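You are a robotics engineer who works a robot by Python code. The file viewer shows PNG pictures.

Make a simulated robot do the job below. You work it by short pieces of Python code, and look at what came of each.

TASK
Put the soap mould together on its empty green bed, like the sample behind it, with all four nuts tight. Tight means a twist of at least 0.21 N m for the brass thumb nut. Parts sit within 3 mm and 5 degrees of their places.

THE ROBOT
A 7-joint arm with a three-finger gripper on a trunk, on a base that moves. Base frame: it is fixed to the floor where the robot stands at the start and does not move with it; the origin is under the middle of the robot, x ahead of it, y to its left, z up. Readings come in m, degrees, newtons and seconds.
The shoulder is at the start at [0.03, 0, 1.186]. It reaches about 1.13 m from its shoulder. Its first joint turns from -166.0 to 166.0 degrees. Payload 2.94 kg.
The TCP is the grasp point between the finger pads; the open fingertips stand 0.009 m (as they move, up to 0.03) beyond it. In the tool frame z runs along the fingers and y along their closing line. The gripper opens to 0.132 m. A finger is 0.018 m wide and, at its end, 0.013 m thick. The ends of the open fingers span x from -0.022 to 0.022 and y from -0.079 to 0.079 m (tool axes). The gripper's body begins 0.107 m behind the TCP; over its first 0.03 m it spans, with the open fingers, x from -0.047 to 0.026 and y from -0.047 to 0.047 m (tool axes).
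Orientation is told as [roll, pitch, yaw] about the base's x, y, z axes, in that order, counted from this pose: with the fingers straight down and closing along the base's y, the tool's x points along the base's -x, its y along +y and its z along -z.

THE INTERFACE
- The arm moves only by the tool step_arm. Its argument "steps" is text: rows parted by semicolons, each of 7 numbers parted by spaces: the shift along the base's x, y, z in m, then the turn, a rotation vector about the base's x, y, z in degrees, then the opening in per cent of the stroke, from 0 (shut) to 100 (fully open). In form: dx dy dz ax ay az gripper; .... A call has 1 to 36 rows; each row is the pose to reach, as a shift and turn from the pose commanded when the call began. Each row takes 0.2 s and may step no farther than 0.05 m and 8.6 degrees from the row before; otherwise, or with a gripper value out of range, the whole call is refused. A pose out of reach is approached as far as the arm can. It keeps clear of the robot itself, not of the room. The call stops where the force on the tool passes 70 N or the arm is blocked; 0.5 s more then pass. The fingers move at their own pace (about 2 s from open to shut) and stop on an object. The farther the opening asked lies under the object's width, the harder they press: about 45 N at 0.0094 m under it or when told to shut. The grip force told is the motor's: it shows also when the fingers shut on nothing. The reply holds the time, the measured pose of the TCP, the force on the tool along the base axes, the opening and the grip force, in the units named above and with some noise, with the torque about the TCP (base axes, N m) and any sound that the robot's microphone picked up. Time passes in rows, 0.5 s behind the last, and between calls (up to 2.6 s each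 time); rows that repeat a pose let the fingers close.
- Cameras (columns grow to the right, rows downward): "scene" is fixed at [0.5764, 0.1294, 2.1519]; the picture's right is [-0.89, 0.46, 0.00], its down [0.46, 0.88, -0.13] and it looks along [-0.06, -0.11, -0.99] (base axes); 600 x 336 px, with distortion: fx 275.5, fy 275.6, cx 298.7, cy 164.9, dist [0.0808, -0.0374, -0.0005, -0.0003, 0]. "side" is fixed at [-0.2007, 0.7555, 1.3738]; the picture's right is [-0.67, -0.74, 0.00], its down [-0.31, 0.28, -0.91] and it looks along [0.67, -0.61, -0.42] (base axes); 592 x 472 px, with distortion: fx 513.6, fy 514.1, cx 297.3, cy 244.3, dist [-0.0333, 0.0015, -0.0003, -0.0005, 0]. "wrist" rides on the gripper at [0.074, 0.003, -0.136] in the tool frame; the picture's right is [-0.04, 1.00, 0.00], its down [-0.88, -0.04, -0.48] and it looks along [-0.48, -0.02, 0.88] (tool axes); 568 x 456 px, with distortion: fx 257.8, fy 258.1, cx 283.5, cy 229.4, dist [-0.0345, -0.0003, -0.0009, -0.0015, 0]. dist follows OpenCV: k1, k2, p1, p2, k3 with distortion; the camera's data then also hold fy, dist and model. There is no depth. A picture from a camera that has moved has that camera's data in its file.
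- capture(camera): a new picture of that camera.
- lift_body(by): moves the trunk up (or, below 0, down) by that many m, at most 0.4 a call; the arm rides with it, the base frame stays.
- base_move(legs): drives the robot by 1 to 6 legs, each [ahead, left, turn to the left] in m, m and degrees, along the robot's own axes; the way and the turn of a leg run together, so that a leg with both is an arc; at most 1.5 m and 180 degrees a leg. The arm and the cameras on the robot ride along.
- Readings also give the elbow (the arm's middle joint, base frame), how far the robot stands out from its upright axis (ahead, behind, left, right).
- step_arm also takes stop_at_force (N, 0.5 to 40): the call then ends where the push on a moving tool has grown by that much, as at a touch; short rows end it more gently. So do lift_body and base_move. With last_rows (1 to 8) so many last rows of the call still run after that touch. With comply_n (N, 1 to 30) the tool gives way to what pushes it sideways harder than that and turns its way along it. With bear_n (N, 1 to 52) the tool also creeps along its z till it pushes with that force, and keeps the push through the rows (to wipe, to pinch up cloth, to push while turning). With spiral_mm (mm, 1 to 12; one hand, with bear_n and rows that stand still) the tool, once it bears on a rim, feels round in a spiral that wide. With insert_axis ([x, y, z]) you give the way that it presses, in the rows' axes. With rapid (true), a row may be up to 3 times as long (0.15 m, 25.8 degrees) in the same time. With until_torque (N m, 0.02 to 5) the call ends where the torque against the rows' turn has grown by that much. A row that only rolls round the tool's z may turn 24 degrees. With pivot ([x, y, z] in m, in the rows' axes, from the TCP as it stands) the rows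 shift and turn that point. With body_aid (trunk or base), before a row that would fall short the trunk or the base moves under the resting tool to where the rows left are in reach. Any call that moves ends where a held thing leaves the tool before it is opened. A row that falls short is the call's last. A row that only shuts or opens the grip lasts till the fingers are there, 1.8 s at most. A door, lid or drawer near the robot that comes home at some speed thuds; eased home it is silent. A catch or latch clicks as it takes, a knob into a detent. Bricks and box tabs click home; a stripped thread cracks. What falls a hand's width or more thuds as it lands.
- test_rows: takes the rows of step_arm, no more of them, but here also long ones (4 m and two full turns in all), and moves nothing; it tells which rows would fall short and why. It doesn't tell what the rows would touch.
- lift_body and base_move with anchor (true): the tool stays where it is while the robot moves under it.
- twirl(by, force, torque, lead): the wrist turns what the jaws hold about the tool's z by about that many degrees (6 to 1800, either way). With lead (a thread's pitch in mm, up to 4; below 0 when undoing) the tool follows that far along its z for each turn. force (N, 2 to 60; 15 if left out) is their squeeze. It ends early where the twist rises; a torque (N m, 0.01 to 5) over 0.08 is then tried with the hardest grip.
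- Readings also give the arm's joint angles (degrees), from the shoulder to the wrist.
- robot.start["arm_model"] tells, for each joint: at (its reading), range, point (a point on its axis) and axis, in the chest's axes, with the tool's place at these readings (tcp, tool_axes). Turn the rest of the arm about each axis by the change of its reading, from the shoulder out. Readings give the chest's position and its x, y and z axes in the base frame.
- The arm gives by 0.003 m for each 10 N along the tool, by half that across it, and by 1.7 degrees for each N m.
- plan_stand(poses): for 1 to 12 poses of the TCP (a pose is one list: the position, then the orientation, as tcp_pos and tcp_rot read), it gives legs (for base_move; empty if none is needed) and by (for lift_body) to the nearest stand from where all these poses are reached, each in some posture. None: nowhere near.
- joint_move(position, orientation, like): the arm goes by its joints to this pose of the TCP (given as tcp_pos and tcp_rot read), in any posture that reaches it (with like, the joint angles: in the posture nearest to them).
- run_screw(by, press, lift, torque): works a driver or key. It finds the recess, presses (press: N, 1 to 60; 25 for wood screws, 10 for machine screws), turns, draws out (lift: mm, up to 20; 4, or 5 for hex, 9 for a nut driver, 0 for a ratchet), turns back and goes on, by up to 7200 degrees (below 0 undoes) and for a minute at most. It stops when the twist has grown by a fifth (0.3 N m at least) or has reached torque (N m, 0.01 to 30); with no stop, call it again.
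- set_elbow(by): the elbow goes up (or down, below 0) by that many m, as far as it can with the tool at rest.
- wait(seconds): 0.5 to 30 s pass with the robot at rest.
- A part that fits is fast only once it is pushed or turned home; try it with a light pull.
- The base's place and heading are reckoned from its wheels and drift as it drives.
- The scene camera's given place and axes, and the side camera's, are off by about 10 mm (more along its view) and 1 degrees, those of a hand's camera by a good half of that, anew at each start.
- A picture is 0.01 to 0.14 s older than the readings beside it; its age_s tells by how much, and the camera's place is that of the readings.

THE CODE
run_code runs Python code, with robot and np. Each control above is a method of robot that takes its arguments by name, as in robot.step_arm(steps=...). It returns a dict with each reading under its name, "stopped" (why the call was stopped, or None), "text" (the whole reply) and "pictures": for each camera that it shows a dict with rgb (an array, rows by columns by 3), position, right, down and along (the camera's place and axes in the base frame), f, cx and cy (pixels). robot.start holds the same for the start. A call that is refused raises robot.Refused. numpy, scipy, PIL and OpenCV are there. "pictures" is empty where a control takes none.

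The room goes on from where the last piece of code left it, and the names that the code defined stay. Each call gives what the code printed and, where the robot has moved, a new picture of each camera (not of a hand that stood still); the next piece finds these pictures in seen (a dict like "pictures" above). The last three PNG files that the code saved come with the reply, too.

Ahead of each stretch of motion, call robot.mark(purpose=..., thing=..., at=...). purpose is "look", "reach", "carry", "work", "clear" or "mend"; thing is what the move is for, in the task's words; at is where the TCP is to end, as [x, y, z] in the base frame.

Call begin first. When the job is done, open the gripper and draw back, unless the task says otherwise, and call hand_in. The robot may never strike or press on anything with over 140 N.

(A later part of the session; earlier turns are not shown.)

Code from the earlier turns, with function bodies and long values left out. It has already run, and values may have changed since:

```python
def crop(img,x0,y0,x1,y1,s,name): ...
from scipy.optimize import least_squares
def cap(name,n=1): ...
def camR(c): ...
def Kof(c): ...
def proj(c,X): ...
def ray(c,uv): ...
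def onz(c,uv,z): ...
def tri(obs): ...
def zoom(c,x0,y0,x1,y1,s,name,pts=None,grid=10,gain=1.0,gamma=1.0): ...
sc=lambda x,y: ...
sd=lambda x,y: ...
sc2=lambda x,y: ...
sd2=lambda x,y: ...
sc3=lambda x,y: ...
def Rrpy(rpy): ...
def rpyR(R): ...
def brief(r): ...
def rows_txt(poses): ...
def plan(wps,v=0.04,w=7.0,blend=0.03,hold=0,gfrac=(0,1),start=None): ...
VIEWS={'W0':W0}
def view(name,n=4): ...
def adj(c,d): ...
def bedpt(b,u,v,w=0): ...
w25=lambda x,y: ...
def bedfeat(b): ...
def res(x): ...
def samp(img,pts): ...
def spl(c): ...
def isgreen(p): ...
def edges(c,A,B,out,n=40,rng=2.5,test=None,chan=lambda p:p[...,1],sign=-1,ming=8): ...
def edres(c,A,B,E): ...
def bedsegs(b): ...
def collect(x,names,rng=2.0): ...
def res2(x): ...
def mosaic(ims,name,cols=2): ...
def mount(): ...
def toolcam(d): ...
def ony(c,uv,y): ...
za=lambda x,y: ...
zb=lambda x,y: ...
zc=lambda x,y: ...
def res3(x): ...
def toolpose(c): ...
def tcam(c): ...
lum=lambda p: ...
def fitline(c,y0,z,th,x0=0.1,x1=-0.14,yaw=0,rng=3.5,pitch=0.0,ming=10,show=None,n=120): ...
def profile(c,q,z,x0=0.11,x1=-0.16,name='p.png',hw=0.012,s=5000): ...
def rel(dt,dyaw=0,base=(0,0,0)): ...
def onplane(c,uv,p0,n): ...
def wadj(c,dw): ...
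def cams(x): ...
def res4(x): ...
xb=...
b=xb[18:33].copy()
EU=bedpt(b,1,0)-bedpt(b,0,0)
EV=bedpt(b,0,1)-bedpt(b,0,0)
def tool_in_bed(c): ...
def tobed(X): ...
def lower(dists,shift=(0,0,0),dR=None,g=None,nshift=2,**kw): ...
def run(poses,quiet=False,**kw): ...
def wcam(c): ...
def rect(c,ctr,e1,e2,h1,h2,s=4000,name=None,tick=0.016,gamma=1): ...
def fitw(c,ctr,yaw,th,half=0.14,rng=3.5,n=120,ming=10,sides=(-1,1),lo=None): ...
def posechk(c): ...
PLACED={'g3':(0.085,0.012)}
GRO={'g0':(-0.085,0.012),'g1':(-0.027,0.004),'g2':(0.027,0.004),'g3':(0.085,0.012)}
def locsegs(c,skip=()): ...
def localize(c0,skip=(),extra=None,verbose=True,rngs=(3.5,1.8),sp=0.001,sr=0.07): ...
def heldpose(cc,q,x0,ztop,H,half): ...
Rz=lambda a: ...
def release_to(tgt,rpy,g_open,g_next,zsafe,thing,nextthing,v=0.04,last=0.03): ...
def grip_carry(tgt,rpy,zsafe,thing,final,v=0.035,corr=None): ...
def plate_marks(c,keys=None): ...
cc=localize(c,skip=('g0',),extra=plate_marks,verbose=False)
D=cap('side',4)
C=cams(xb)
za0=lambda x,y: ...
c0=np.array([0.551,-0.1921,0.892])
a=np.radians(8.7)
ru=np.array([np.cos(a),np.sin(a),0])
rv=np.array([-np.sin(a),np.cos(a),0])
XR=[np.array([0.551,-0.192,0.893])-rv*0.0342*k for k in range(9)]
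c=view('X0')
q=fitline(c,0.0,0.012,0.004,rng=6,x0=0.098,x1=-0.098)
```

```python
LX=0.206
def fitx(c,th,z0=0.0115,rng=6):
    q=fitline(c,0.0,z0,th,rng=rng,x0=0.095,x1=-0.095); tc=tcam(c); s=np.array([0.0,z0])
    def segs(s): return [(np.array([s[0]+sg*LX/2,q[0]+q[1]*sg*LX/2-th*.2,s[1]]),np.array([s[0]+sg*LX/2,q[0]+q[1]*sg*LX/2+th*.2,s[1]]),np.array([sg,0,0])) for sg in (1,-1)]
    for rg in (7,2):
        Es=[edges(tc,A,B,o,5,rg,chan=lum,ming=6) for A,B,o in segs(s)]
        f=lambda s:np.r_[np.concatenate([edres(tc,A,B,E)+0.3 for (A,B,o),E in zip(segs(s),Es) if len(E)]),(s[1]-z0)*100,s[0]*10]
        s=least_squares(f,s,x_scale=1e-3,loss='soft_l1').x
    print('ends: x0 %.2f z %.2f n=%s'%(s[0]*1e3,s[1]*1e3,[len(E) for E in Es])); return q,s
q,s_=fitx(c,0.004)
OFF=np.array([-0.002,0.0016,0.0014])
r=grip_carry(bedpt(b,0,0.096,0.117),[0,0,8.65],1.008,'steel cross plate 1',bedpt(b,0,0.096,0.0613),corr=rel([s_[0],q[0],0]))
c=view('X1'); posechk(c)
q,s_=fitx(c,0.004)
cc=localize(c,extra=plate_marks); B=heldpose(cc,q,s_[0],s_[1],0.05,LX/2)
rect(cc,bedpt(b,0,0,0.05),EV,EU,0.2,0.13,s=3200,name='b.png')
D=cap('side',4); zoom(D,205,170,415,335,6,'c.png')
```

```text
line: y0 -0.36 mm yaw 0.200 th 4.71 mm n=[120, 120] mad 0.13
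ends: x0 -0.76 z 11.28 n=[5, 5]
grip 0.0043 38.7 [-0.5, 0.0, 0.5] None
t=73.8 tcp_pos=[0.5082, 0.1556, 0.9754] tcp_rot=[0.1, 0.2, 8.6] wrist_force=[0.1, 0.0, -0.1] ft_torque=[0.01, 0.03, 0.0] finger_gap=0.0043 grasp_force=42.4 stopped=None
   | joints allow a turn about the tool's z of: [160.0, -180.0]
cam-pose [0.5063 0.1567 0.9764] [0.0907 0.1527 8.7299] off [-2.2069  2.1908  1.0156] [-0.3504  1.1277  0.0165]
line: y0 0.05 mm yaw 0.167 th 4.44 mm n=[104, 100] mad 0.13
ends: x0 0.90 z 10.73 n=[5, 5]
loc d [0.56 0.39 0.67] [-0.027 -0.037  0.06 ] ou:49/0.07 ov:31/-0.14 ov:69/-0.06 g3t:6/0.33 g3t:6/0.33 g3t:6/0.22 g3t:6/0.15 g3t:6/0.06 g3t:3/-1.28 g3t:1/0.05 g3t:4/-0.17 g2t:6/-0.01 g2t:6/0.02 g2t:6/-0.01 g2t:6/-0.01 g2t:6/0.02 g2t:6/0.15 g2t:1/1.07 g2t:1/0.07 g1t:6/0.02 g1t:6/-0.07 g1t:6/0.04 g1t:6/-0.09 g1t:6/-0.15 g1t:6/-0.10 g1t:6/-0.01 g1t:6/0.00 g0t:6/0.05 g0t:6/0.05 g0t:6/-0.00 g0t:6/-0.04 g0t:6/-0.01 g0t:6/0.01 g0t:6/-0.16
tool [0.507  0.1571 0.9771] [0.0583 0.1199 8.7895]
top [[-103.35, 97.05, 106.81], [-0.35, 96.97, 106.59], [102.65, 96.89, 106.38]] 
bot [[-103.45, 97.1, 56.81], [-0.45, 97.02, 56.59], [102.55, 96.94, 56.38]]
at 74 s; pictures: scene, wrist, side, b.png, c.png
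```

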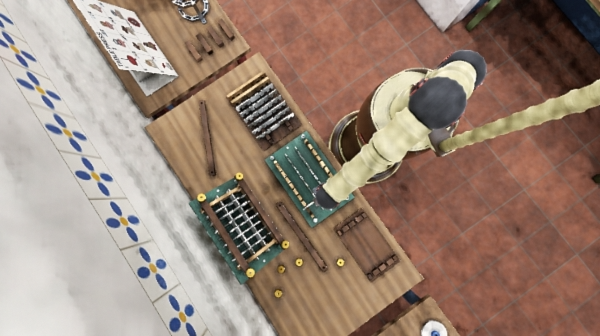

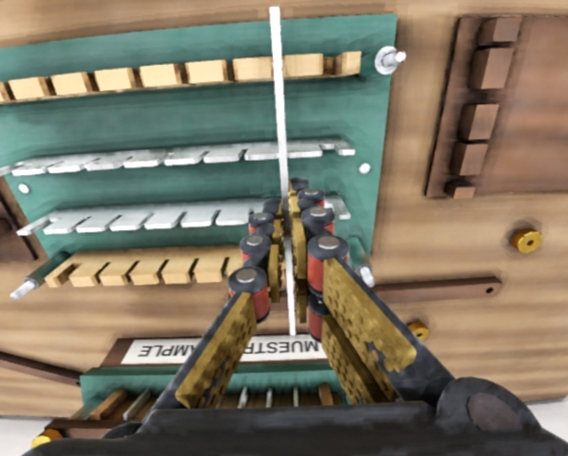

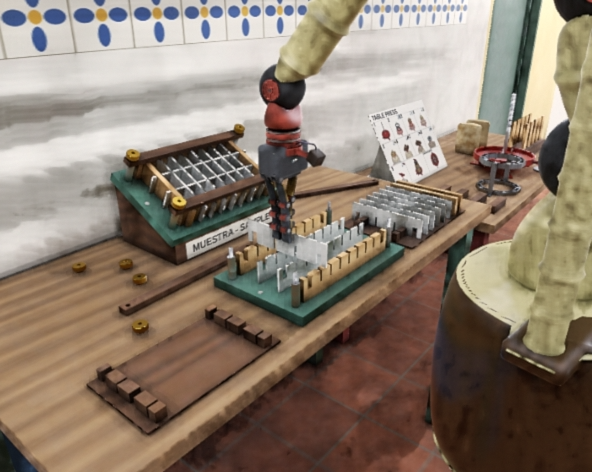

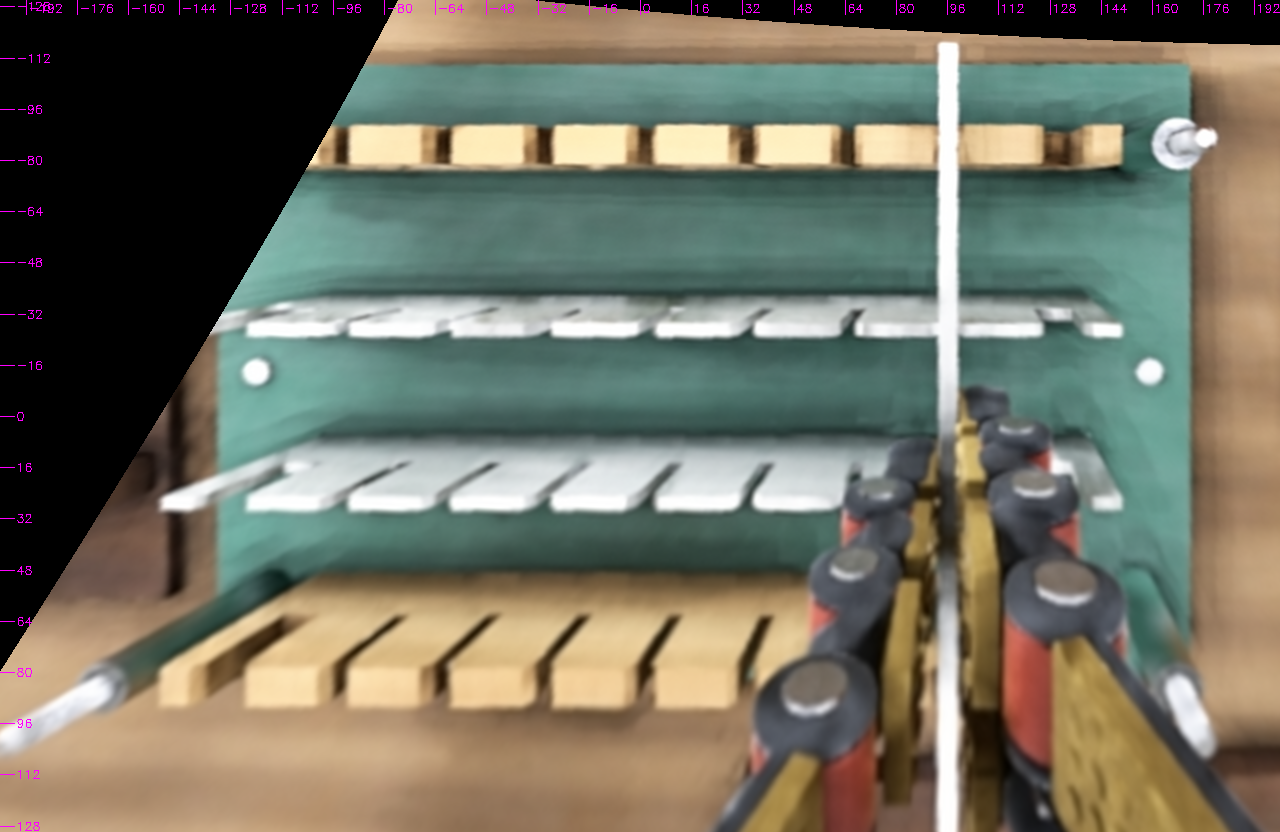

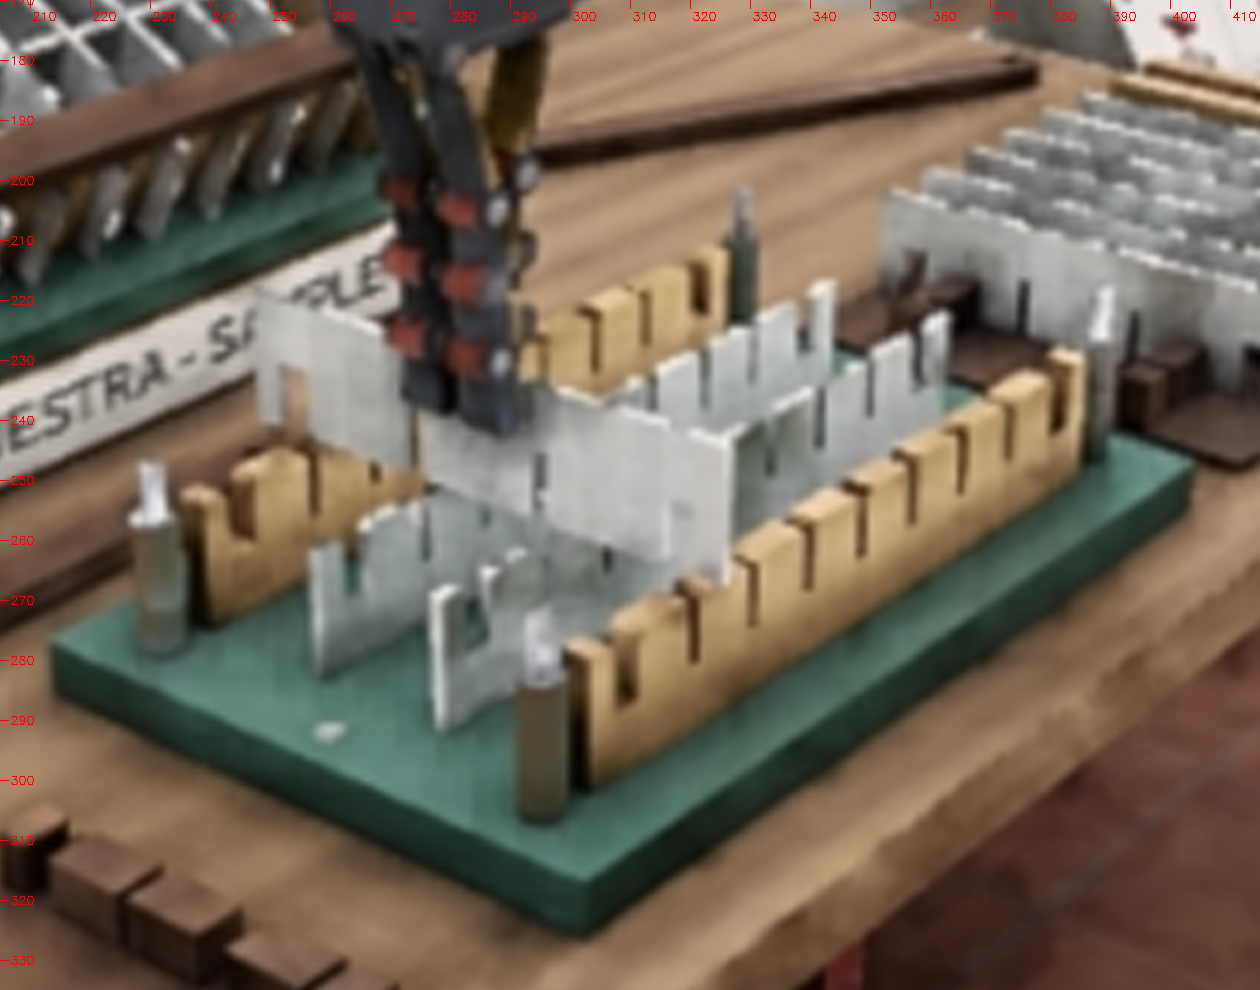

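```python
def xsteps(h):
    """h: height of the plate's lower edge over the bed"""
    d=[];z=0
    while z<h+0.0045:
        left=h-z
        z+=0.0025 if (left>0.047 or 0.022<left<0.031) else (0.002 if left<0.006 else 0.0045); d.append(z)
    return d
print(len(xsteps(0.0566)))
r=lower(xsteps(0.0566),shift=EU*0.0003-EV*0.0006,nshift=1,stop_at_force=8)
c=view('X2'); posechk(c)
q,s_=fitx(c,0.004)
cc=localize(c,extra=plate_marks,verbose=False); B=heldpose(cc,q,s_[0],s_[1],0.05,LX/2)
D=cap('side',4); zoom(D,205,170,415,335,6,'c.png')
```

```text
19
t=78.3 tcp_pos=[0.5083, 0.1552, 0.9191] tcp_rot=[0.0, -0.1, 8.8] wrist_force=[-0.2, -1.4, 1.4] ft_torque=[0.08, -0.38, 0.0] finger_gap=0.0043 grasp_force=42.0 stopped=stopped in row 19: the force on the tool changed by as much as was asked; the commanded pose now lies on the row's line, as far along as the tool got
   | joints allow a turn about the tool's z of: [160.0, -180.0]
cam-pose [0.5082 0.1558 0.9202] [-0.045  -0.0933  8.7636] off [-0.7698  1.8514  2.5228] [-0.6374  1.2756  1.4   ]
line: y0 -0.00 mm yaw 0.160 th 4.52 mm n=[107, 99] mad 0.16
ends: x0 0.77 z 10.36 n=[5, 5]
tool [0.5074 0.1572 0.9202] [-0.0479 -0.1346  8.833 ]
top [[-102.72, 96.95, 49.8], [0.28, 96.96, 50.05], [103.28, 96.97, 50.29]] 
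bot [[-102.6, 96.91, -0.2], [0.4, 96.92, 0.05], [103.4, 96.93, 0.29]]
at 78 s; pictures: scene, wrist, side, c.png
```

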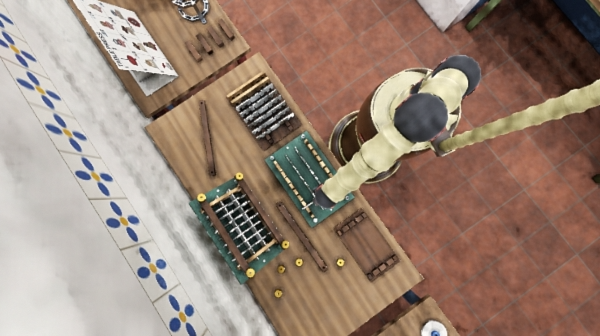

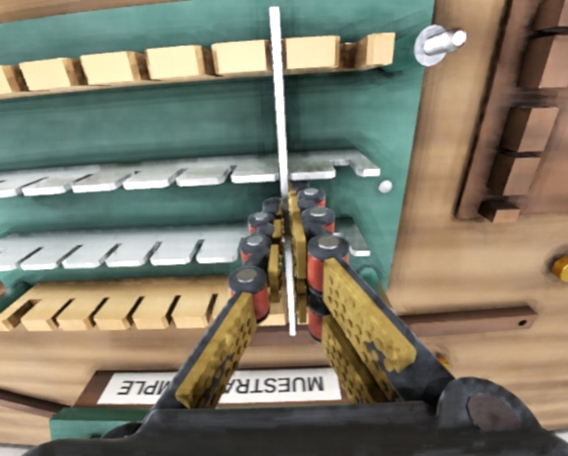

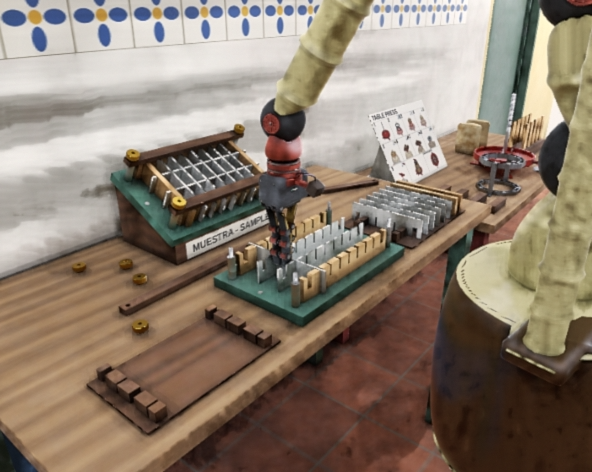

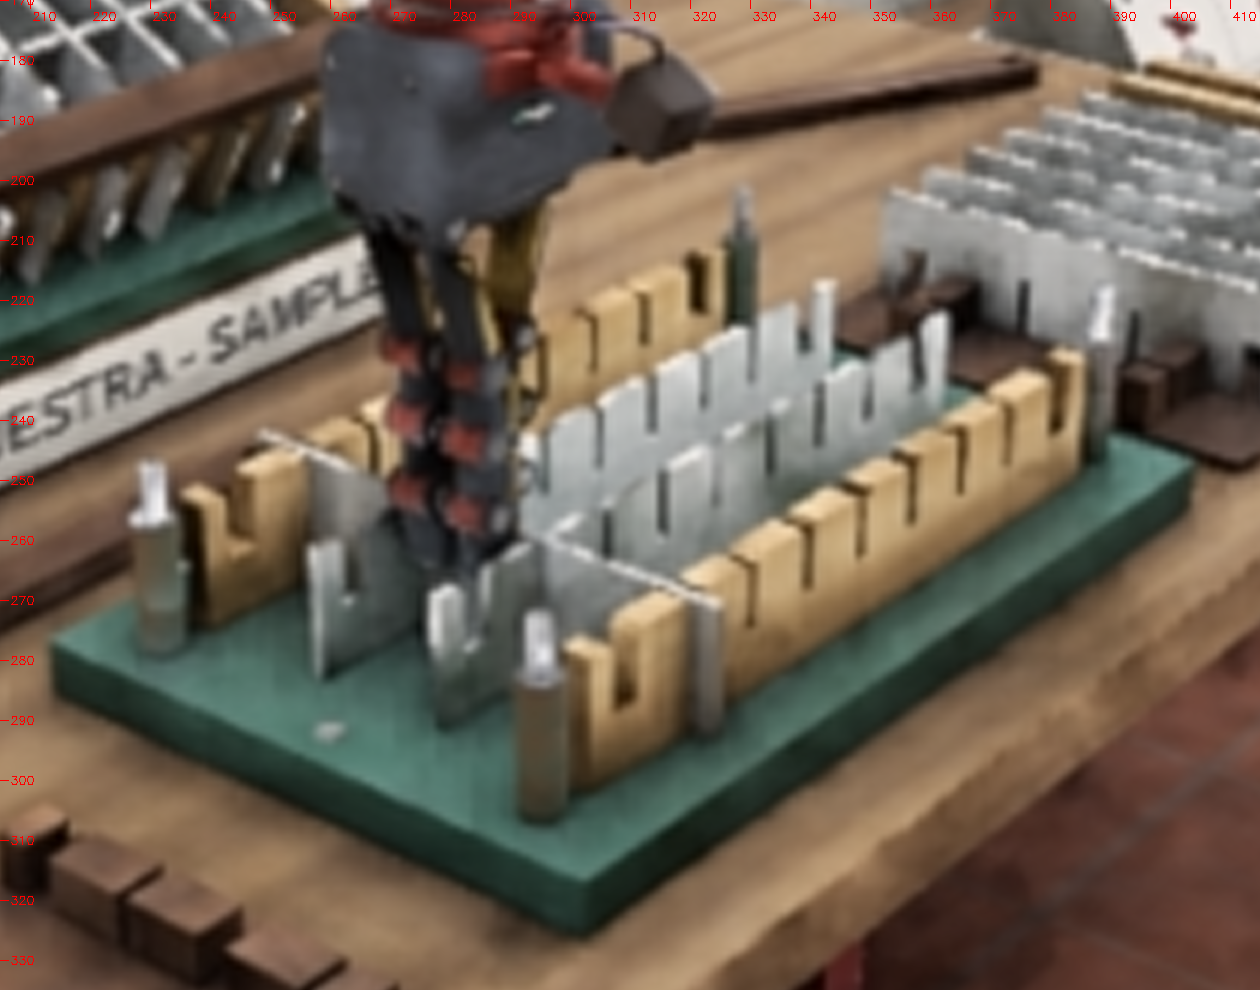

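```python
XP=[0.096]
def xfetch(k,prev,name,th,g_open=12,g_next=13):
    r=release_to(XR[k]+[0,0,0.012],[0,0,8.6],g_open,g_next,0.985,prev,name)
    assert r['stopped'] is None
    c=view(f'XF{k}'); posechk(c); q,s_=fitx(c,th); return q,s_
def xhover(k,v,name,th,q,s_):
    assert abs(q[0])<0.0035 and abs(s_[0])<0.004 and abs(q[1])<0.02 and 0.008<s_[1]<0.015
    corr=rel([s_[0]*0.7,q[0]*0.7,0]) if (abs(q[0])>0.0012 or abs(s_[0])>0.0015) else None
    r=grip_carry(bedpt(b,0,v,0.1165),[0,0,8.65],1.008,name,bedpt(b,0,v,0.061),corr=corr)
    assert r['stopped'] is None
    c=view(f'XH{k}'); posechk(c); q,s_=fitx(c,th)
    cc=localize(c,extra=plate_marks,verbose=False); B=heldpose(cc,q,s_[0],s_[1],0.05,LX/2); return cc,B
def xinsert(k,v,th,B):
    du=-B[4,0]+0.0001; dv=v+0.0004-B[4,1]; dy=-np.degrees((B[5,1]-B[3,1])/LX)
    print('corr %.2f %.2f %.2f'%(du*1e3,dv*1e3,dy)); assert abs(du)<0.003 and abs(dv)<0.003 and abs(dy)<1
    r=lower(xsteps(B[4,2]),shift=(EU*du+EV*dv)*0.85,dR=Rz(dy*0.7),nshift=1,stop_at_force=8)
    c=view(f'XD{k}'); posechk(c); q,s_=fitx(c,th)
    cc=localize(c,extra=plate_marks,verbose=False); B=heldpose(cc,q,s_[0],s_[1],0.05,LX/2); return cc,B
q,s_=xfetch(1,'steel cross plate 1','steel cross plate 2',0.004)
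cc,B=xhover(1,0.064,'steel cross plate 2',0.004,q,s_)
rect(cc,bedpt(b,0,0,0.05),EV,EU,0.2,0.13,s=3200,name='b.png')
cc,B=xinsert(1,0.064,0.004,B)
D=cap('side',4); zoom(D,205,170,415,335,5,'c.png')
```

```text
open 0.0162 [0.7, -0.8, 0.4] None
t=83.7 tcp_pos=[0.5563, -0.2259, 0.9054] tcp_rot=[0.0, 0.2, 8.8] wrist_force=[-0.3, -0.2, -0.2] ft_torque=[-0.01, -0.02, 0.0] finger_gap=0.0175 grasp_force=0.0 stopped=None
   | joints allow a turn about the tool's z of: [200.0, -140.0]
cam-pose [ 0.556  -0.2264  0.9062] [0.1596 0.0235 8.7269] off [-2.1497  0.9747  2.5606] [-1.8731  1.5065  1.8   ]
line: y0 -0.48 mm yaw 0.156 th 4.69 mm n=[120, 120] mad 0.11
ends: x0 1.32 z 11.62 n=[5, 5]
grip 0.0039 42.8 [-0.5, -2.3, -0.2] None
t=89.5 tcp_pos=[0.5126, 0.1241, 0.9771] tcp_rot=[0.0, 0.2, 8.8] wrist_force=[0.5, -0.6, 0.1] ft_torque=[0.03, 0.0, -0.02] finger_gap=0.0039 grasp_force=42.8 stopped=None
   | joints allow a turn about the tool's z of: [160.0, -170.0]
cam-pose [0.5112 0.1241 0.9756] [0.1463 0.0314 8.7566] off [-2.1669  1.2343  0.6678] [-0.7724  1.2623  2.2165]
line: y0 0.08 mm yaw 0.159 th 4.38 mm n=[106, 98] mad 0.14
ends: x0 1.98 z 11.79 n=[1, 5]
tool [0.5113 0.1252 0.9773] [0.1491 0.018  8.7786]
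top [[-104.92, 64.97, 105.78], [-1.92, 64.88, 105.75], [101.08, 64.8, 105.71]] 
bot [[-104.94, 65.1, 55.78], [-1.94, 65.01, 55.75], [101.06, 64.93, 55.71]]
corr 2.04 -0.61 0.05
t=94.0 tcp_pos=[0.5151, 0.1243, 0.9203] tcp_rot=[0.0, 0.2, 8.8] wrist_force=[0.2, -0.3, -0.4] ft_torque=[0.01, -0.07, 0.02] finger_gap=0.0039 grasp_force=42.4 stopped=stopped in row 19: the force on the tool changed by as much as was asked; the commanded pose now lies on the row's line, as far along as the tool got
   | joints allow a turn about the tool's z of: [160.0, -170.0]
cam-pose [0.5132 0.1258 0.9213] [0.1563 0.1335 8.7771] off [-2.0056  3.1996  2.42  ] [-0.064   1.7149  1.4   ]
line: y0 0.03 mm yaw 0.163 th 4.47 mm n=[104, 103] mad 0.11
ends: x0 1.83 z 11.86 n=[5, 5]
tool [0.5137 0.1254 0.9216] [0.0707 0.0817 8.8242]
top [[-102.36, 64.69, 50.14], [0.64, 64.68, 49.99], [103.64, 64.67, 49.85]] 
bot [[-102.43, 64.75, 0.14], [0.57, 64.74, -0.01], [103.57, 64.73, -0.15]]
at 94 s; pictures: scene, wrist, side, b.png, c.png
```

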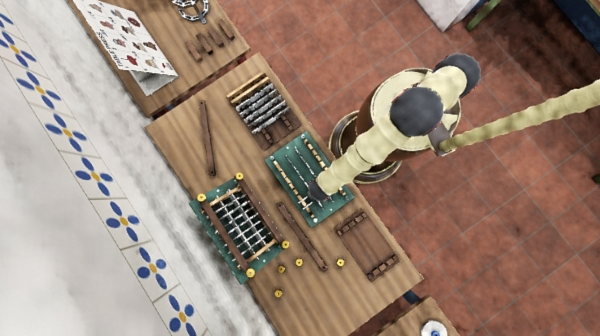

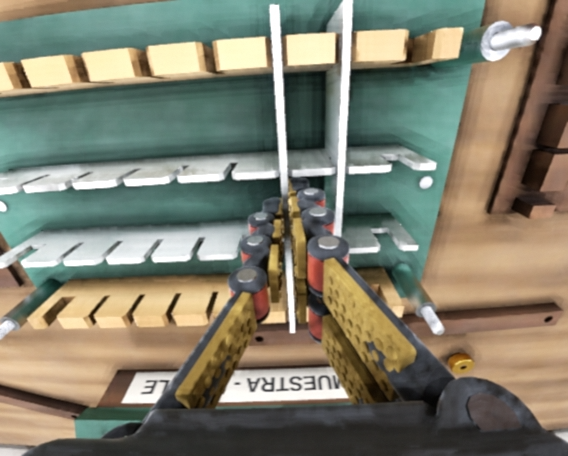

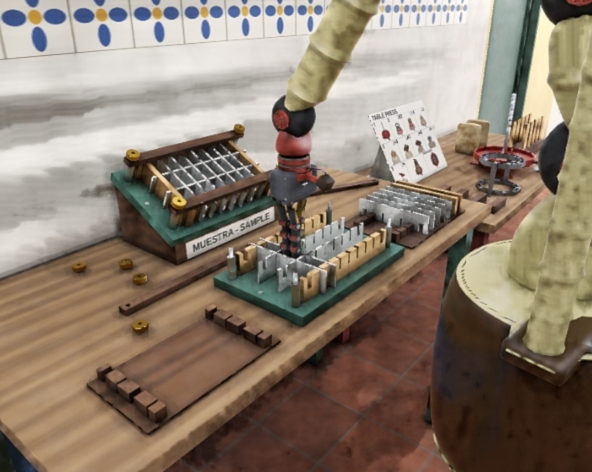

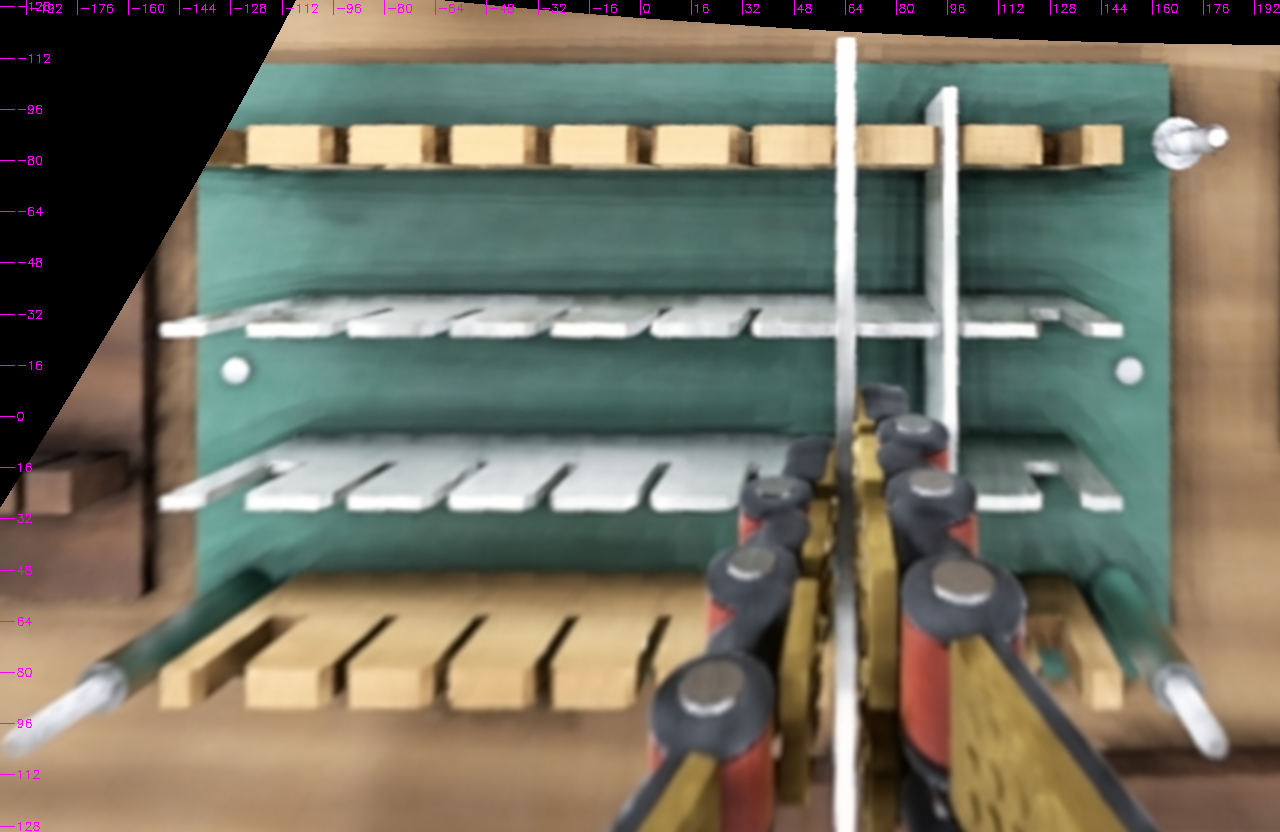

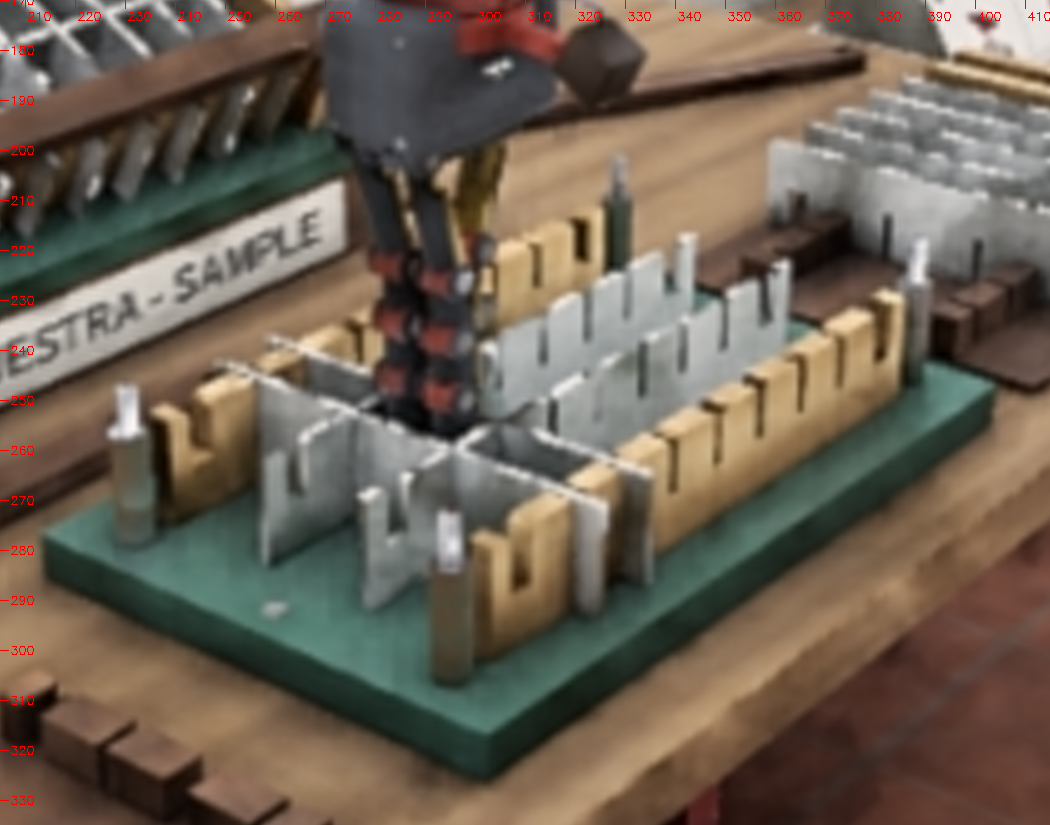

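```python
XR=[x-ru*0.0016-rv*0.0004 for x in XR]
def xhover(k,v,name,th,q,s_):
    assert abs(q[0])<0.0035 and abs(s_[0])<0.004 and abs(q[1])<0.02 and 0.008<s_[1]<0.015
    corr=rel([s_[0]*0.7,q[0]*0.7,0]) if (abs(q[0])>0.0012 or abs(s_[0])>0.0015) else None
    x0=0.0005+(s_[0] if corr is None else 0)
    r=grip_carry(bedpt(b,x0,v-0.0004,0.105+s_[1]),[0,0,8.65],1.008,name,bedpt(b,0,v,0.05+s_[1]),corr=corr)
    assert r['stopped'] is None
    c=view(f'XH{k}'); posechk(c); q,s_=fitx(c,th)
    cc=localize(c,extra=plate_marks,verbose=False); B=heldpose(cc,q,s_[0],s_[1],0.05,LX/2); return cc,B
for k in (2,3):
    v=0.096-0.032*k; name=f'steel cross plate {k+1}'; print('=====',name)
    q,s_=xfetch(k,f'steel cross plate {k}',name,0.004)
    cc,B=xhover(k,v,name,0.004,q,s_)
    cc,B=xinsert(k,v,0.004,B)
    assert abs(B[1,2]-0.05)<0.0012
D=cap('side',4); zoom(D,205,170,415,335,5,'c.png')
```

```text
===== steel cross plate 3
open 0.0162 [-0.7, -0.1, 0.7] None
t=98.7 tcp_pos=[0.5598, -0.2605, 0.9068] tcp_rot=[0.0, 0.4, 8.9] wrist_force=[-0.7, -0.6, -0.5] ft_torque=[-0.02, 0.01, 0.0] finger_gap=0.0171 grasp_force=0.0 stopped=None
   | joints allow a turn about the tool's z of: [200.0, -130.0]
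cam-pose [ 0.559  -0.2598  0.9045] [0.0095 0.3864 8.8225] off [-2.8164  2.0545  0.9065] [-2.0252  1.3504  3.2   ]
line: y0 0.31 mm yaw 0.200 th 4.54 mm n=[120, 120] mad 0.11
ends: x0 -1.03 z 11.68 n=[5, 5]
grip 0.004 42.1 [-0.1, -0.3, 0.9] None
t=104.6 tcp_pos=[0.5158, 0.0927, 0.9771] tcp_rot=[-0.1, 0.1, 8.9] wrist_force=[-0.1, -0.4, -0.6] ft_torque=[0.01, 0.0, 0.01] finger_gap=0.004 grasp_force=42.2 stopped=None
   | joints allow a turn about the tool's z of: [170.0, -170.0]
cam-pose [0.5154 0.0911 0.9784] [-0.1367  0.1763  8.705 ] off [-2.3564  0.3598  3.3233] [-1.9297  1.9723  2.0402]
line: y0 0.03 mm yaw 0.169 th 4.44 mm n=[101, 103] mad 0.14
ends: x0 -0.57 z 12.70 n=[5, 5]
tool [0.5152 0.0938 0.9782] [-0.1317  0.1018  8.8127]
top [[-103.27, 33.19, 105.94], [-0.27, 33.15, 105.76], [102.73, 33.1, 105.58]] 
bot [[-103.36, 33.07, 55.94], [-0.35, 33.03, 55.76], [102.65, 32.99, 55.58]]
corr 0.45 -0.63 0.02
t=108.9 tcp_pos=[0.5166, 0.0922, 0.9208] tcp_rot=[0.0, 0.0, 8.8] wrist_force=[-2.2, -0.7, 3.6] ft_torque=[0.0, -0.12, 0.01] finger_gap=0.004 grasp_force=42.2 stopped=stopped in row 19: the force on the tool changed by as much as was asked; the commanded pose now lies on the row's line, as far along as the tool got
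   | joints allow a turn about the tool's z of: [170.0, -170.0]
cam-pose [0.5166 0.0926 0.9215] [-0.0201  0.0294  8.9145] off [-1.5435  2.3264  2.0635] [-1.5925  1.9438  1.4   ]
line: y0 0.02 mm yaw 0.163 th 4.49 mm n=[107, 106] mad 0.13
ends: x0 -0.67 z 12.08 n=[5, 5]
tool [0.516  0.0933 0.9221] [-0.0826 -0.0826  8.8546]
top [[-102.42, 32.43, 50.09], [0.58, 32.48, 50.24], [103.58, 32.52, 50.39]] 
bot [[-102.35, 32.36, 0.09], [0.65, 32.4, 0.24], [103.65, 32.45, 0.39]]
===== steel cross plate 4
open 0.0159 [0.4, -1.3, -1.0] None
t=115.3 tcp_pos=[0.5659, -0.2951, 0.9062] tcp_rot=[0.1, 0.0, 8.7] wrist_force=[0.5, 0.2, 0.0] ft_torque=[0.0, 0.0, 0.02] finger_gap=0.0171 grasp_force=0.1 stopped=None
   | joints allow a turn about the tool's z of: [210.0, -130.0]
cam-pose [ 0.5654 -0.2935  0.9075] [0.1306 0.0009 8.6011] off [-1.5937  2.2043  3.8912] [-1.0983  0.5569  2.6   ]
line: y0 0.72 mm yaw -0.010 th 4.53 mm n=[120, 120] mad 0.12
ends: x0 -0.35 z 12.34 n=[5, 5]
grip 0.004 43.2 [-1.3, -0.3, 0.2] None
t=120.7 tcp_pos=[0.5218, 0.0617, 0.9777] tcp_rot=[0.1, 0.1, 8.7] wrist_force=[-0.1, 0.6, -0.3] ft_torque=[-0.01, -0.01, 0.04] finger_gap=0.004 grasp_force=42.7 stopped=None
   | joints allow a turn about the tool's z of: [170.0, -170.0]
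cam-pose [0.5208 0.0627 0.9775] [0.1182 0.122  8.609 ] off [-2.4075  3.4887  1.8165] [-1.43    2.5036  1.9798]
line: y0 0.03 mm yaw 0.157 th 4.41 mm n=[102, 102] mad 0.15
ends: x0 -1.09 z 12.23 n=[5, 5]
tool [0.5209 0.0625 0.9781] [0.0577 0.0176 8.6206]
top [[-101.8, 1.76, 106.1], [1.2, 1.39, 106.07], [104.2, 1.02, 106.04]] 
bot [[-101.81, 1.81, 56.1], [1.19, 1.44, 56.07], [104.19, 1.07, 56.04]]
corr -1.09 -1.04 0.20
t=125.1 tcp_pos=[0.5205, 0.0608, 0.9219] tcp_rot=[0.1, 0.1, 8.7] wrist_force=[-3.3, -1.4, 2.3] ft_torque=[0.0, -0.13, 0.02] finger_gap=0.004 grasp_force=41.9 stopped=stopped in row 19: the force on the tool changed by as much as was asked; the commanded pose now lies on the row's line, as far along as the tool got
   | joints allow a turn about the tool's z of: [170.0, -170.0]
cam-pose [0.521  0.0609 0.9218] [0.0752 0.0915 8.6356] off [-1.4431  2.7459  1.2783] [-1.9493  2.6172  1.4   ]
line: y0 0.01 mm yaw 0.186 th 4.48 mm n=[106, 103] mad 0.13
ends: x0 -1.10 z 12.01 n=[5, 5]
tool [0.5202 0.0616 0.9219] [ 0.0257 -0.0713  8.613 ]
top [[-102.6, 0.99, 49.93], [0.4, 0.56, 50.06], [103.4, 0.12, 50.19]] 
bot [[-102.54, 1.01, -0.07], [0.46, 0.58, 0.06], [103.46, 0.15, 0.19]]
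at 125 s; pictures: scene, wrist, side, c.png
```

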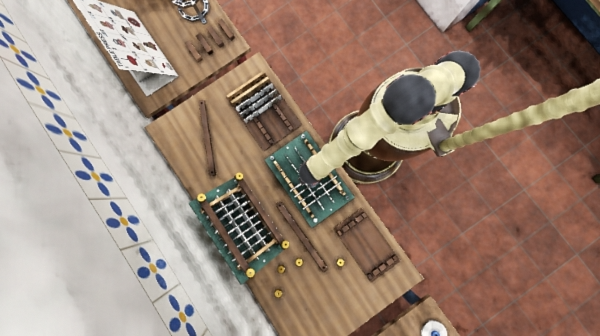

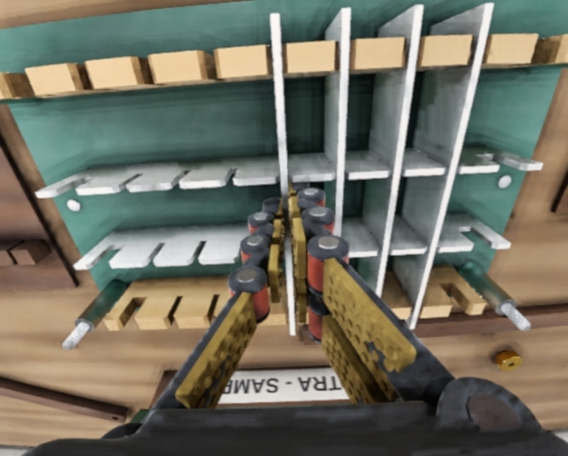

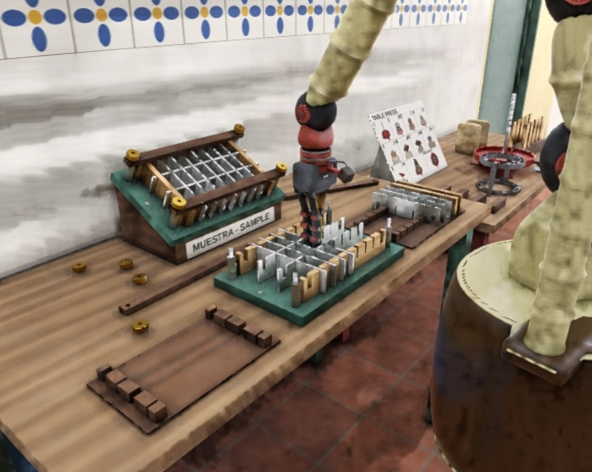

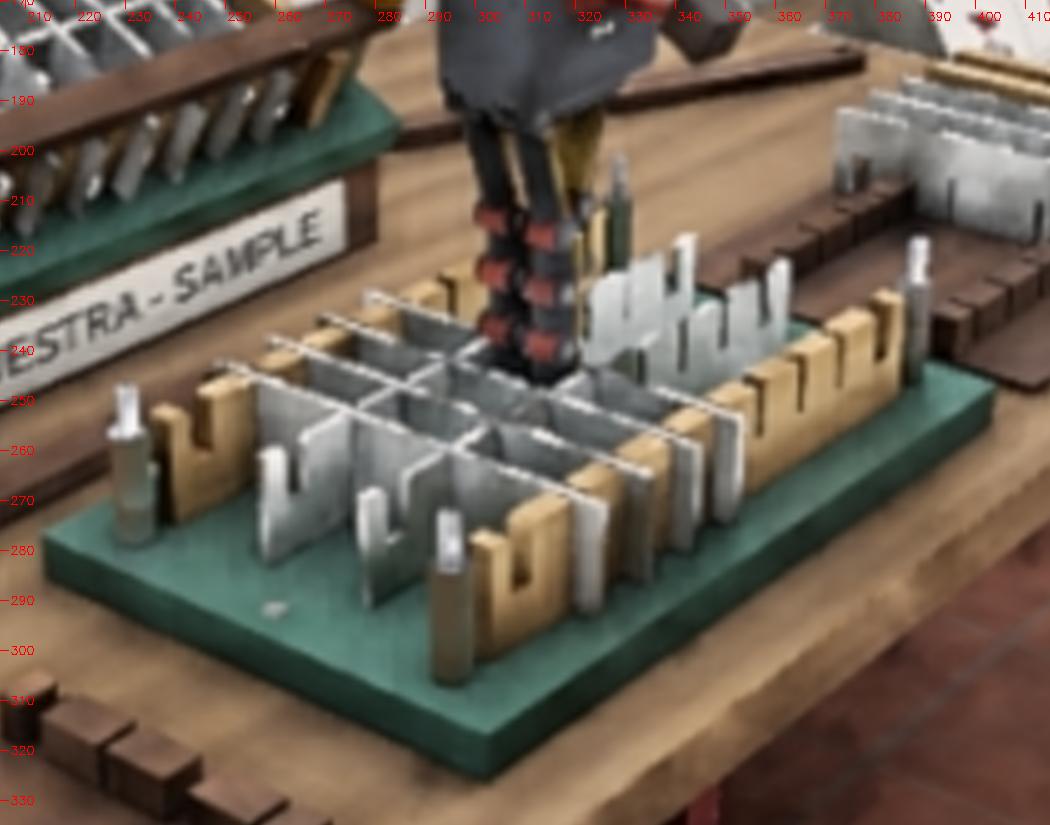

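```python
XR=[x+rv*0.0005-np.array([0,0,0.0005])-ru*0.0*k for k,x in enumerate(XR)]
OFF=np.array([-0.002,0.002,0.0016])
for k in (4,5,6):
    v=0.096-0.032*k; name=f'steel cross plate {k+1}'; print('=====',name)
    q,s_=xfetch(k,f'steel cross plate {k}',name,0.004)
    cc,B=xhover(k,v,name,0.004,q,s_)
    cc,B=xinsert(k,v,0.004,B)
    assert abs(B[1,2]-0.05)<0.0012
D=cap('side',4); zoom(D,205,170,415,335,5,'c.png')
cf=wcam(VIEWS['XF6'])
for k in (7,8): fitw(cf,XR[k]+[0,0,0.0008],98.65,0.012,half=0.095,rng=5)
print(XR[6],XR[7],XR[8]); fitw(cf,XR[6]+[0,0,0.0008],98.65,0.004,half=0.095,rng=5)
rect(cc,bedpt(b,0,0,0.05),EV,EU,0.2,0.13,s=3200,name='b.png')
```

```text
===== steel cross plate 5
open 0.0161 [0.4, 0.6, 0.4] None
t=131.7 tcp_pos=[0.5706, -0.3272, 0.9044] tcp_rot=[0.2, 0.1, 8.8] wrist_force=[-0.5, 0.3, 0.0] ft_torque=[0.04, -0.01, 0.02] finger_gap=0.0169 grasp_force=0.1 stopped=None
   | joints allow a turn about the tool's z of: [210.0, -130.0]
cam-pose [ 0.5704 -0.3258  0.9049] [0.2909 0.2362 8.7468] off [-1.7243  3.5947  1.9819] [-1.4958  2.1691  1.5   ]
line: y0 0.06 mm yaw 0.164 th 4.56 mm n=[120, 120] mad 0.12
ends: x0 -1.34 z 10.87 n=[5, 5]
grip 0.0037 42.4 [-0.6, -0.3, 0.6] None
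t=137.3 tcp_pos=[0.5251, 0.0281, 0.9744] tcp_rot=[0.1, 0.1, 8.7] wrist_force=[-0.4, 0.2, 0.1] ft_torque=[0.0, -0.01, -0.01] finger_gap=0.0037 grasp_force=42.3 stopped=None
   | joints allow a turn about the tool's z of: [170.0, -160.0]
cam-pose [0.5238 0.0297 0.9748] [0.0648 0.109  8.7302] off [-3.3129  2.7063  0.7059] [-1.9686  1.0881  0.3495]
line: y0 0.05 mm yaw 0.158 th 4.40 mm n=[101, 100] mad 0.14
ends: x0 -1.09 z 11.88 n=[5, 5]
tool [0.5245 0.0305 0.975 ] [ 0.0038 -0.0326  8.7421]
top [[-103.12, -30.64, 103.3], [-0.12, -30.79, 103.36], [102.88, -30.94, 103.42]] 
bot [[-103.09, -30.64, 53.3], [-0.09, -30.79, 53.36], [102.91, -30.93, 53.42]]
corr 0.19 -0.81 0.08
t=141.7 tcp_pos=[0.5272, 0.0282, 0.9214] tcp_rot=[0.0, -0.2, 8.7] wrist_force=[-2.3, -0.1, 3.9] ft_torque=[-0.03, 0.19, -0.02] finger_gap=0.0037 grasp_force=42.6 stopped=stopped in row 18: the force on the tool changed by as much as was asked; the commanded pose now lies on the row's line, as far along as the tool got
   | joints allow a turn about the tool's z of: [170.0, -160.0]
cam-pose [0.526  0.029  0.9218] [ 0.1219 -0.1828  8.6762] off [-1.3047  2.6372  2.0282] [-0.1343  1.8482  1.6   ]
line: y0 0.01 mm yaw 0.165 th 4.46 mm n=[106, 102] mad 0.13
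ends: x0 -1.16 z 11.64 n=[5, 5]
tool [0.5251 0.029  0.9212] [ 0.0067 -0.2106  8.7623]
top [[-102.57, -32.31, 49.36], [0.43, -32.44, 49.74], [103.43, -32.56, 50.12]] 
bot [[-102.39, -32.31, -0.64], [0.61, -32.43, -0.26], [103.61, -32.56, 0.12]]
===== steel cross plate 6
open 0.0159 [0.0, -1.1, -0.5] None
t=147.1 tcp_pos=[0.5767, -0.3622, 0.904] tcp_rot=[0.2, 0.2, 8.8] wrist_force=[-0.6, -0.1, 0.3] ft_torque=[-0.02, -0.01, 0.01] finger_gap=0.017 grasp_force=0.0 stopped=None
   | joints allow a turn about the tool's z of: [210.0, -130.0]
cam-pose [ 0.5752 -0.3617  0.9029] [0.2113 0.178  8.8419] off [-2.0449  1.4557 -0.0399] [-0.5689  0.9756  1.1   ]
line: y0 0.87 mm yaw 0.202 th 4.63 mm n=[120, 120] mad 0.12
ends: x0 -0.30 z 8.68 n=[5, 5]
grip 0.0039 42.8 [0.1, -0.6, 0.6] None
t=152.8 tcp_pos=[0.5311, -0.0027, 0.9717] tcp_rot=[0.1, 0.1, 8.8] wrist_force=[-0.7, -0.4, 0.4] ft_torque=[-0.04, 0.02, -0.03] finger_gap=0.0039 grasp_force=42.5 stopped=None
   | joints allow a turn about the tool's z of: [180.0, -160.0]
cam-pose [ 0.5318 -0.0019  0.9714] [0.0172 0.0608 8.742 ] off [-1.1294  2.6053 -0.4398] [-1.8146  1.7666 -0.1608]
line: y0 -0.02 mm yaw 0.167 th 4.47 mm n=[108, 100] mad 0.14
ends: x0 -0.82 z 9.04 n=[5, 5]
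tool [ 0.5306 -0.0012  0.9723] [-0.093  -0.0378  8.7876]
top [[-102.09, -63.08, 103.35], [0.91, -63.16, 103.42], [103.91, -63.25, 103.49]] 
bot [[-102.06, -63.16, 53.35], [0.94, -63.24, 53.42], [103.94, -63.33, 53.49]]
corr -0.84 -0.36 0.05
t=157.1 tcp_pos=[0.5325, -0.0043, 0.9196] tcp_rot=[-0.2, 0.2, 8.7] wrist_force=[-1.3, 0.1, 2.7] ft_torque=[-0.02, 0.07, -0.02] finger_gap=0.0039 grasp_force=42.4 stopped=stopped in row 18: the force on the tool changed by as much as was asked; the commanded pose now lies on the row's line, as far along as the tool got
   | joints allow a turn about the tool's z of: [180.0, -160.0]
cam-pose [ 0.5305 -0.0032  0.9173] [-0.0472  0.2863  8.7564] off [-1.7782  1.6977 -0.663 ] [0.2473 0.5742 1.6   ]
line: y0 -0.04 mm yaw 0.182 th 4.53 mm n=[109, 104] mad 0.15
ends: x0 -0.73 z 8.88 n=[5, 5]
tool [ 0.5305 -0.0021  0.9187] [-0.0849  0.1615  8.768 ]
top [[-102.42, -63.86, 50.29], [0.58, -64.0, 50.0], [103.58, -64.15, 49.71]] 
bot [[-102.56, -63.93, 0.29], [0.44, -64.08, 0.0], [103.44, -64.22, -0.29]]
===== steel cross plate 7
open 0.0159 [0.9, 0.3, 0.0] None
t=162.0 tcp_pos=[0.5824, -0.3946, 0.9031] tcp_rot=[0.3, 0.1, 8.8] wrist_force=[-0.4, 0.5, 0.3] ft_torque=[-0.02, 0.0, -0.03] finger_gap=0.0169 grasp_force=0.0 stopped=None
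   | joints allow a turn about the tool's z of: [210.0, -120.0]
cam-pose [ 0.581  -0.3947  0.903 ] [0.0712 0.1718 8.7197] off [-1.4351  2.2795  0.0759] [-0.042   2.3821  0.2   ]
line: y0 0.37 mm yaw 0.150 th 4.61 mm n=[120, 120] mad 0.13
ends: x0 0.04 z 9.04 n=[5, 5]
grip 0.0041 40.3 [-0.5, 0.6, 0.7] None
t=167.6 tcp_pos=[0.537, -0.0359, 0.9736] tcp_rot=[0.3, 0.2, 8.8] wrist_force=[-0.3, -0.1, -0.5] ft_torque=[0.0, 0.0, -0.02] finger_gap=0.0041 grasp_force=42.6 stopped=None
   | joints allow a turn about the tool's z of: [180.0, -160.0]
cam-pose [ 0.5357 -0.0345  0.973 ] [0.1783 0.2379 8.8172] off [-2.3785  1.5985  0.7635] [-1.0769  0.1493  1.378 ]
line: y0 0.00 mm yaw 0.161 th 4.47 mm n=[106, 100] mad 0.13
ends: x0 -0.65 z 8.88 n=[5, 5]
tool [ 0.5355 -0.0333  0.9733] [0.1153 0.0227 8.7969]
top [[-102.3, -95.54, 104.63], [0.7, -95.59, 104.59], [103.7, -95.65, 104.55]] 
bot [[-102.32, -95.44, 54.63], [0.68, -95.49, 54.59], [103.68, -95.55, 54.55]]
corr -0.58 -0.11 0.03
t=172.0 tcp_pos=[0.5377, -0.0352, 0.9191] tcp_rot=[0.2, 0.2, 8.8] wrist_force=[0.0, 0.9, 1.3] ft_torque=[0.01, -0.26, -0.05] finger_gap=0.0041 grasp_force=42.6 stopped=stopped in row 19: the force on the tool changed by as much as was asked; the commanded pose now lies on the row's line, as far along as the tool got
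   | joints allow a turn about the tool's z of: [180.0, -160.0]
cam-pose [ 0.5344 -0.0343  0.9199] [0.1758 0.2307 8.7607] off [-3.1818  1.8865  2.3948] [0.094  1.0123 1.6   ]
line: y0 -0.02 mm yaw 0.162 th 4.54 mm n=[107, 104] mad 0.14
ends: x0 -0.67 z 8.81 n=[5, 5]
tool [ 0.5354 -0.0335  0.9185] [0.0915 0.1583 8.785 ]
top [[-102.44, -95.69, 50.19], [0.56, -95.77, 49.9], [103.56, -95.85, 49.62]] 
bot [[-102.58, -95.61, 0.19], [0.42, -95.69, -0.1], [103.42, -95.77, -0.38]]
plate [ 0.5855 -0.4283  0.8933] yaw 98.564 th 12.32 n=[86, 88] mad 0.10
plate [ 0.5907 -0.462   0.8933] yaw 98.603 th 12.14 n=[110, 106] mad 0.07
[ 0.5804 -0.395   0.8925] [ 0.5856 -0.4288  0.8925] [ 0.5908 -0.4626  0.8925]
plate [ 0.5804 -0.3944  0.8933] yaw 98.573 th 4.54 n=[120, 120] mad 0.12
at 172 s; pictures: scene, wrist, side, c.png, b.png
```

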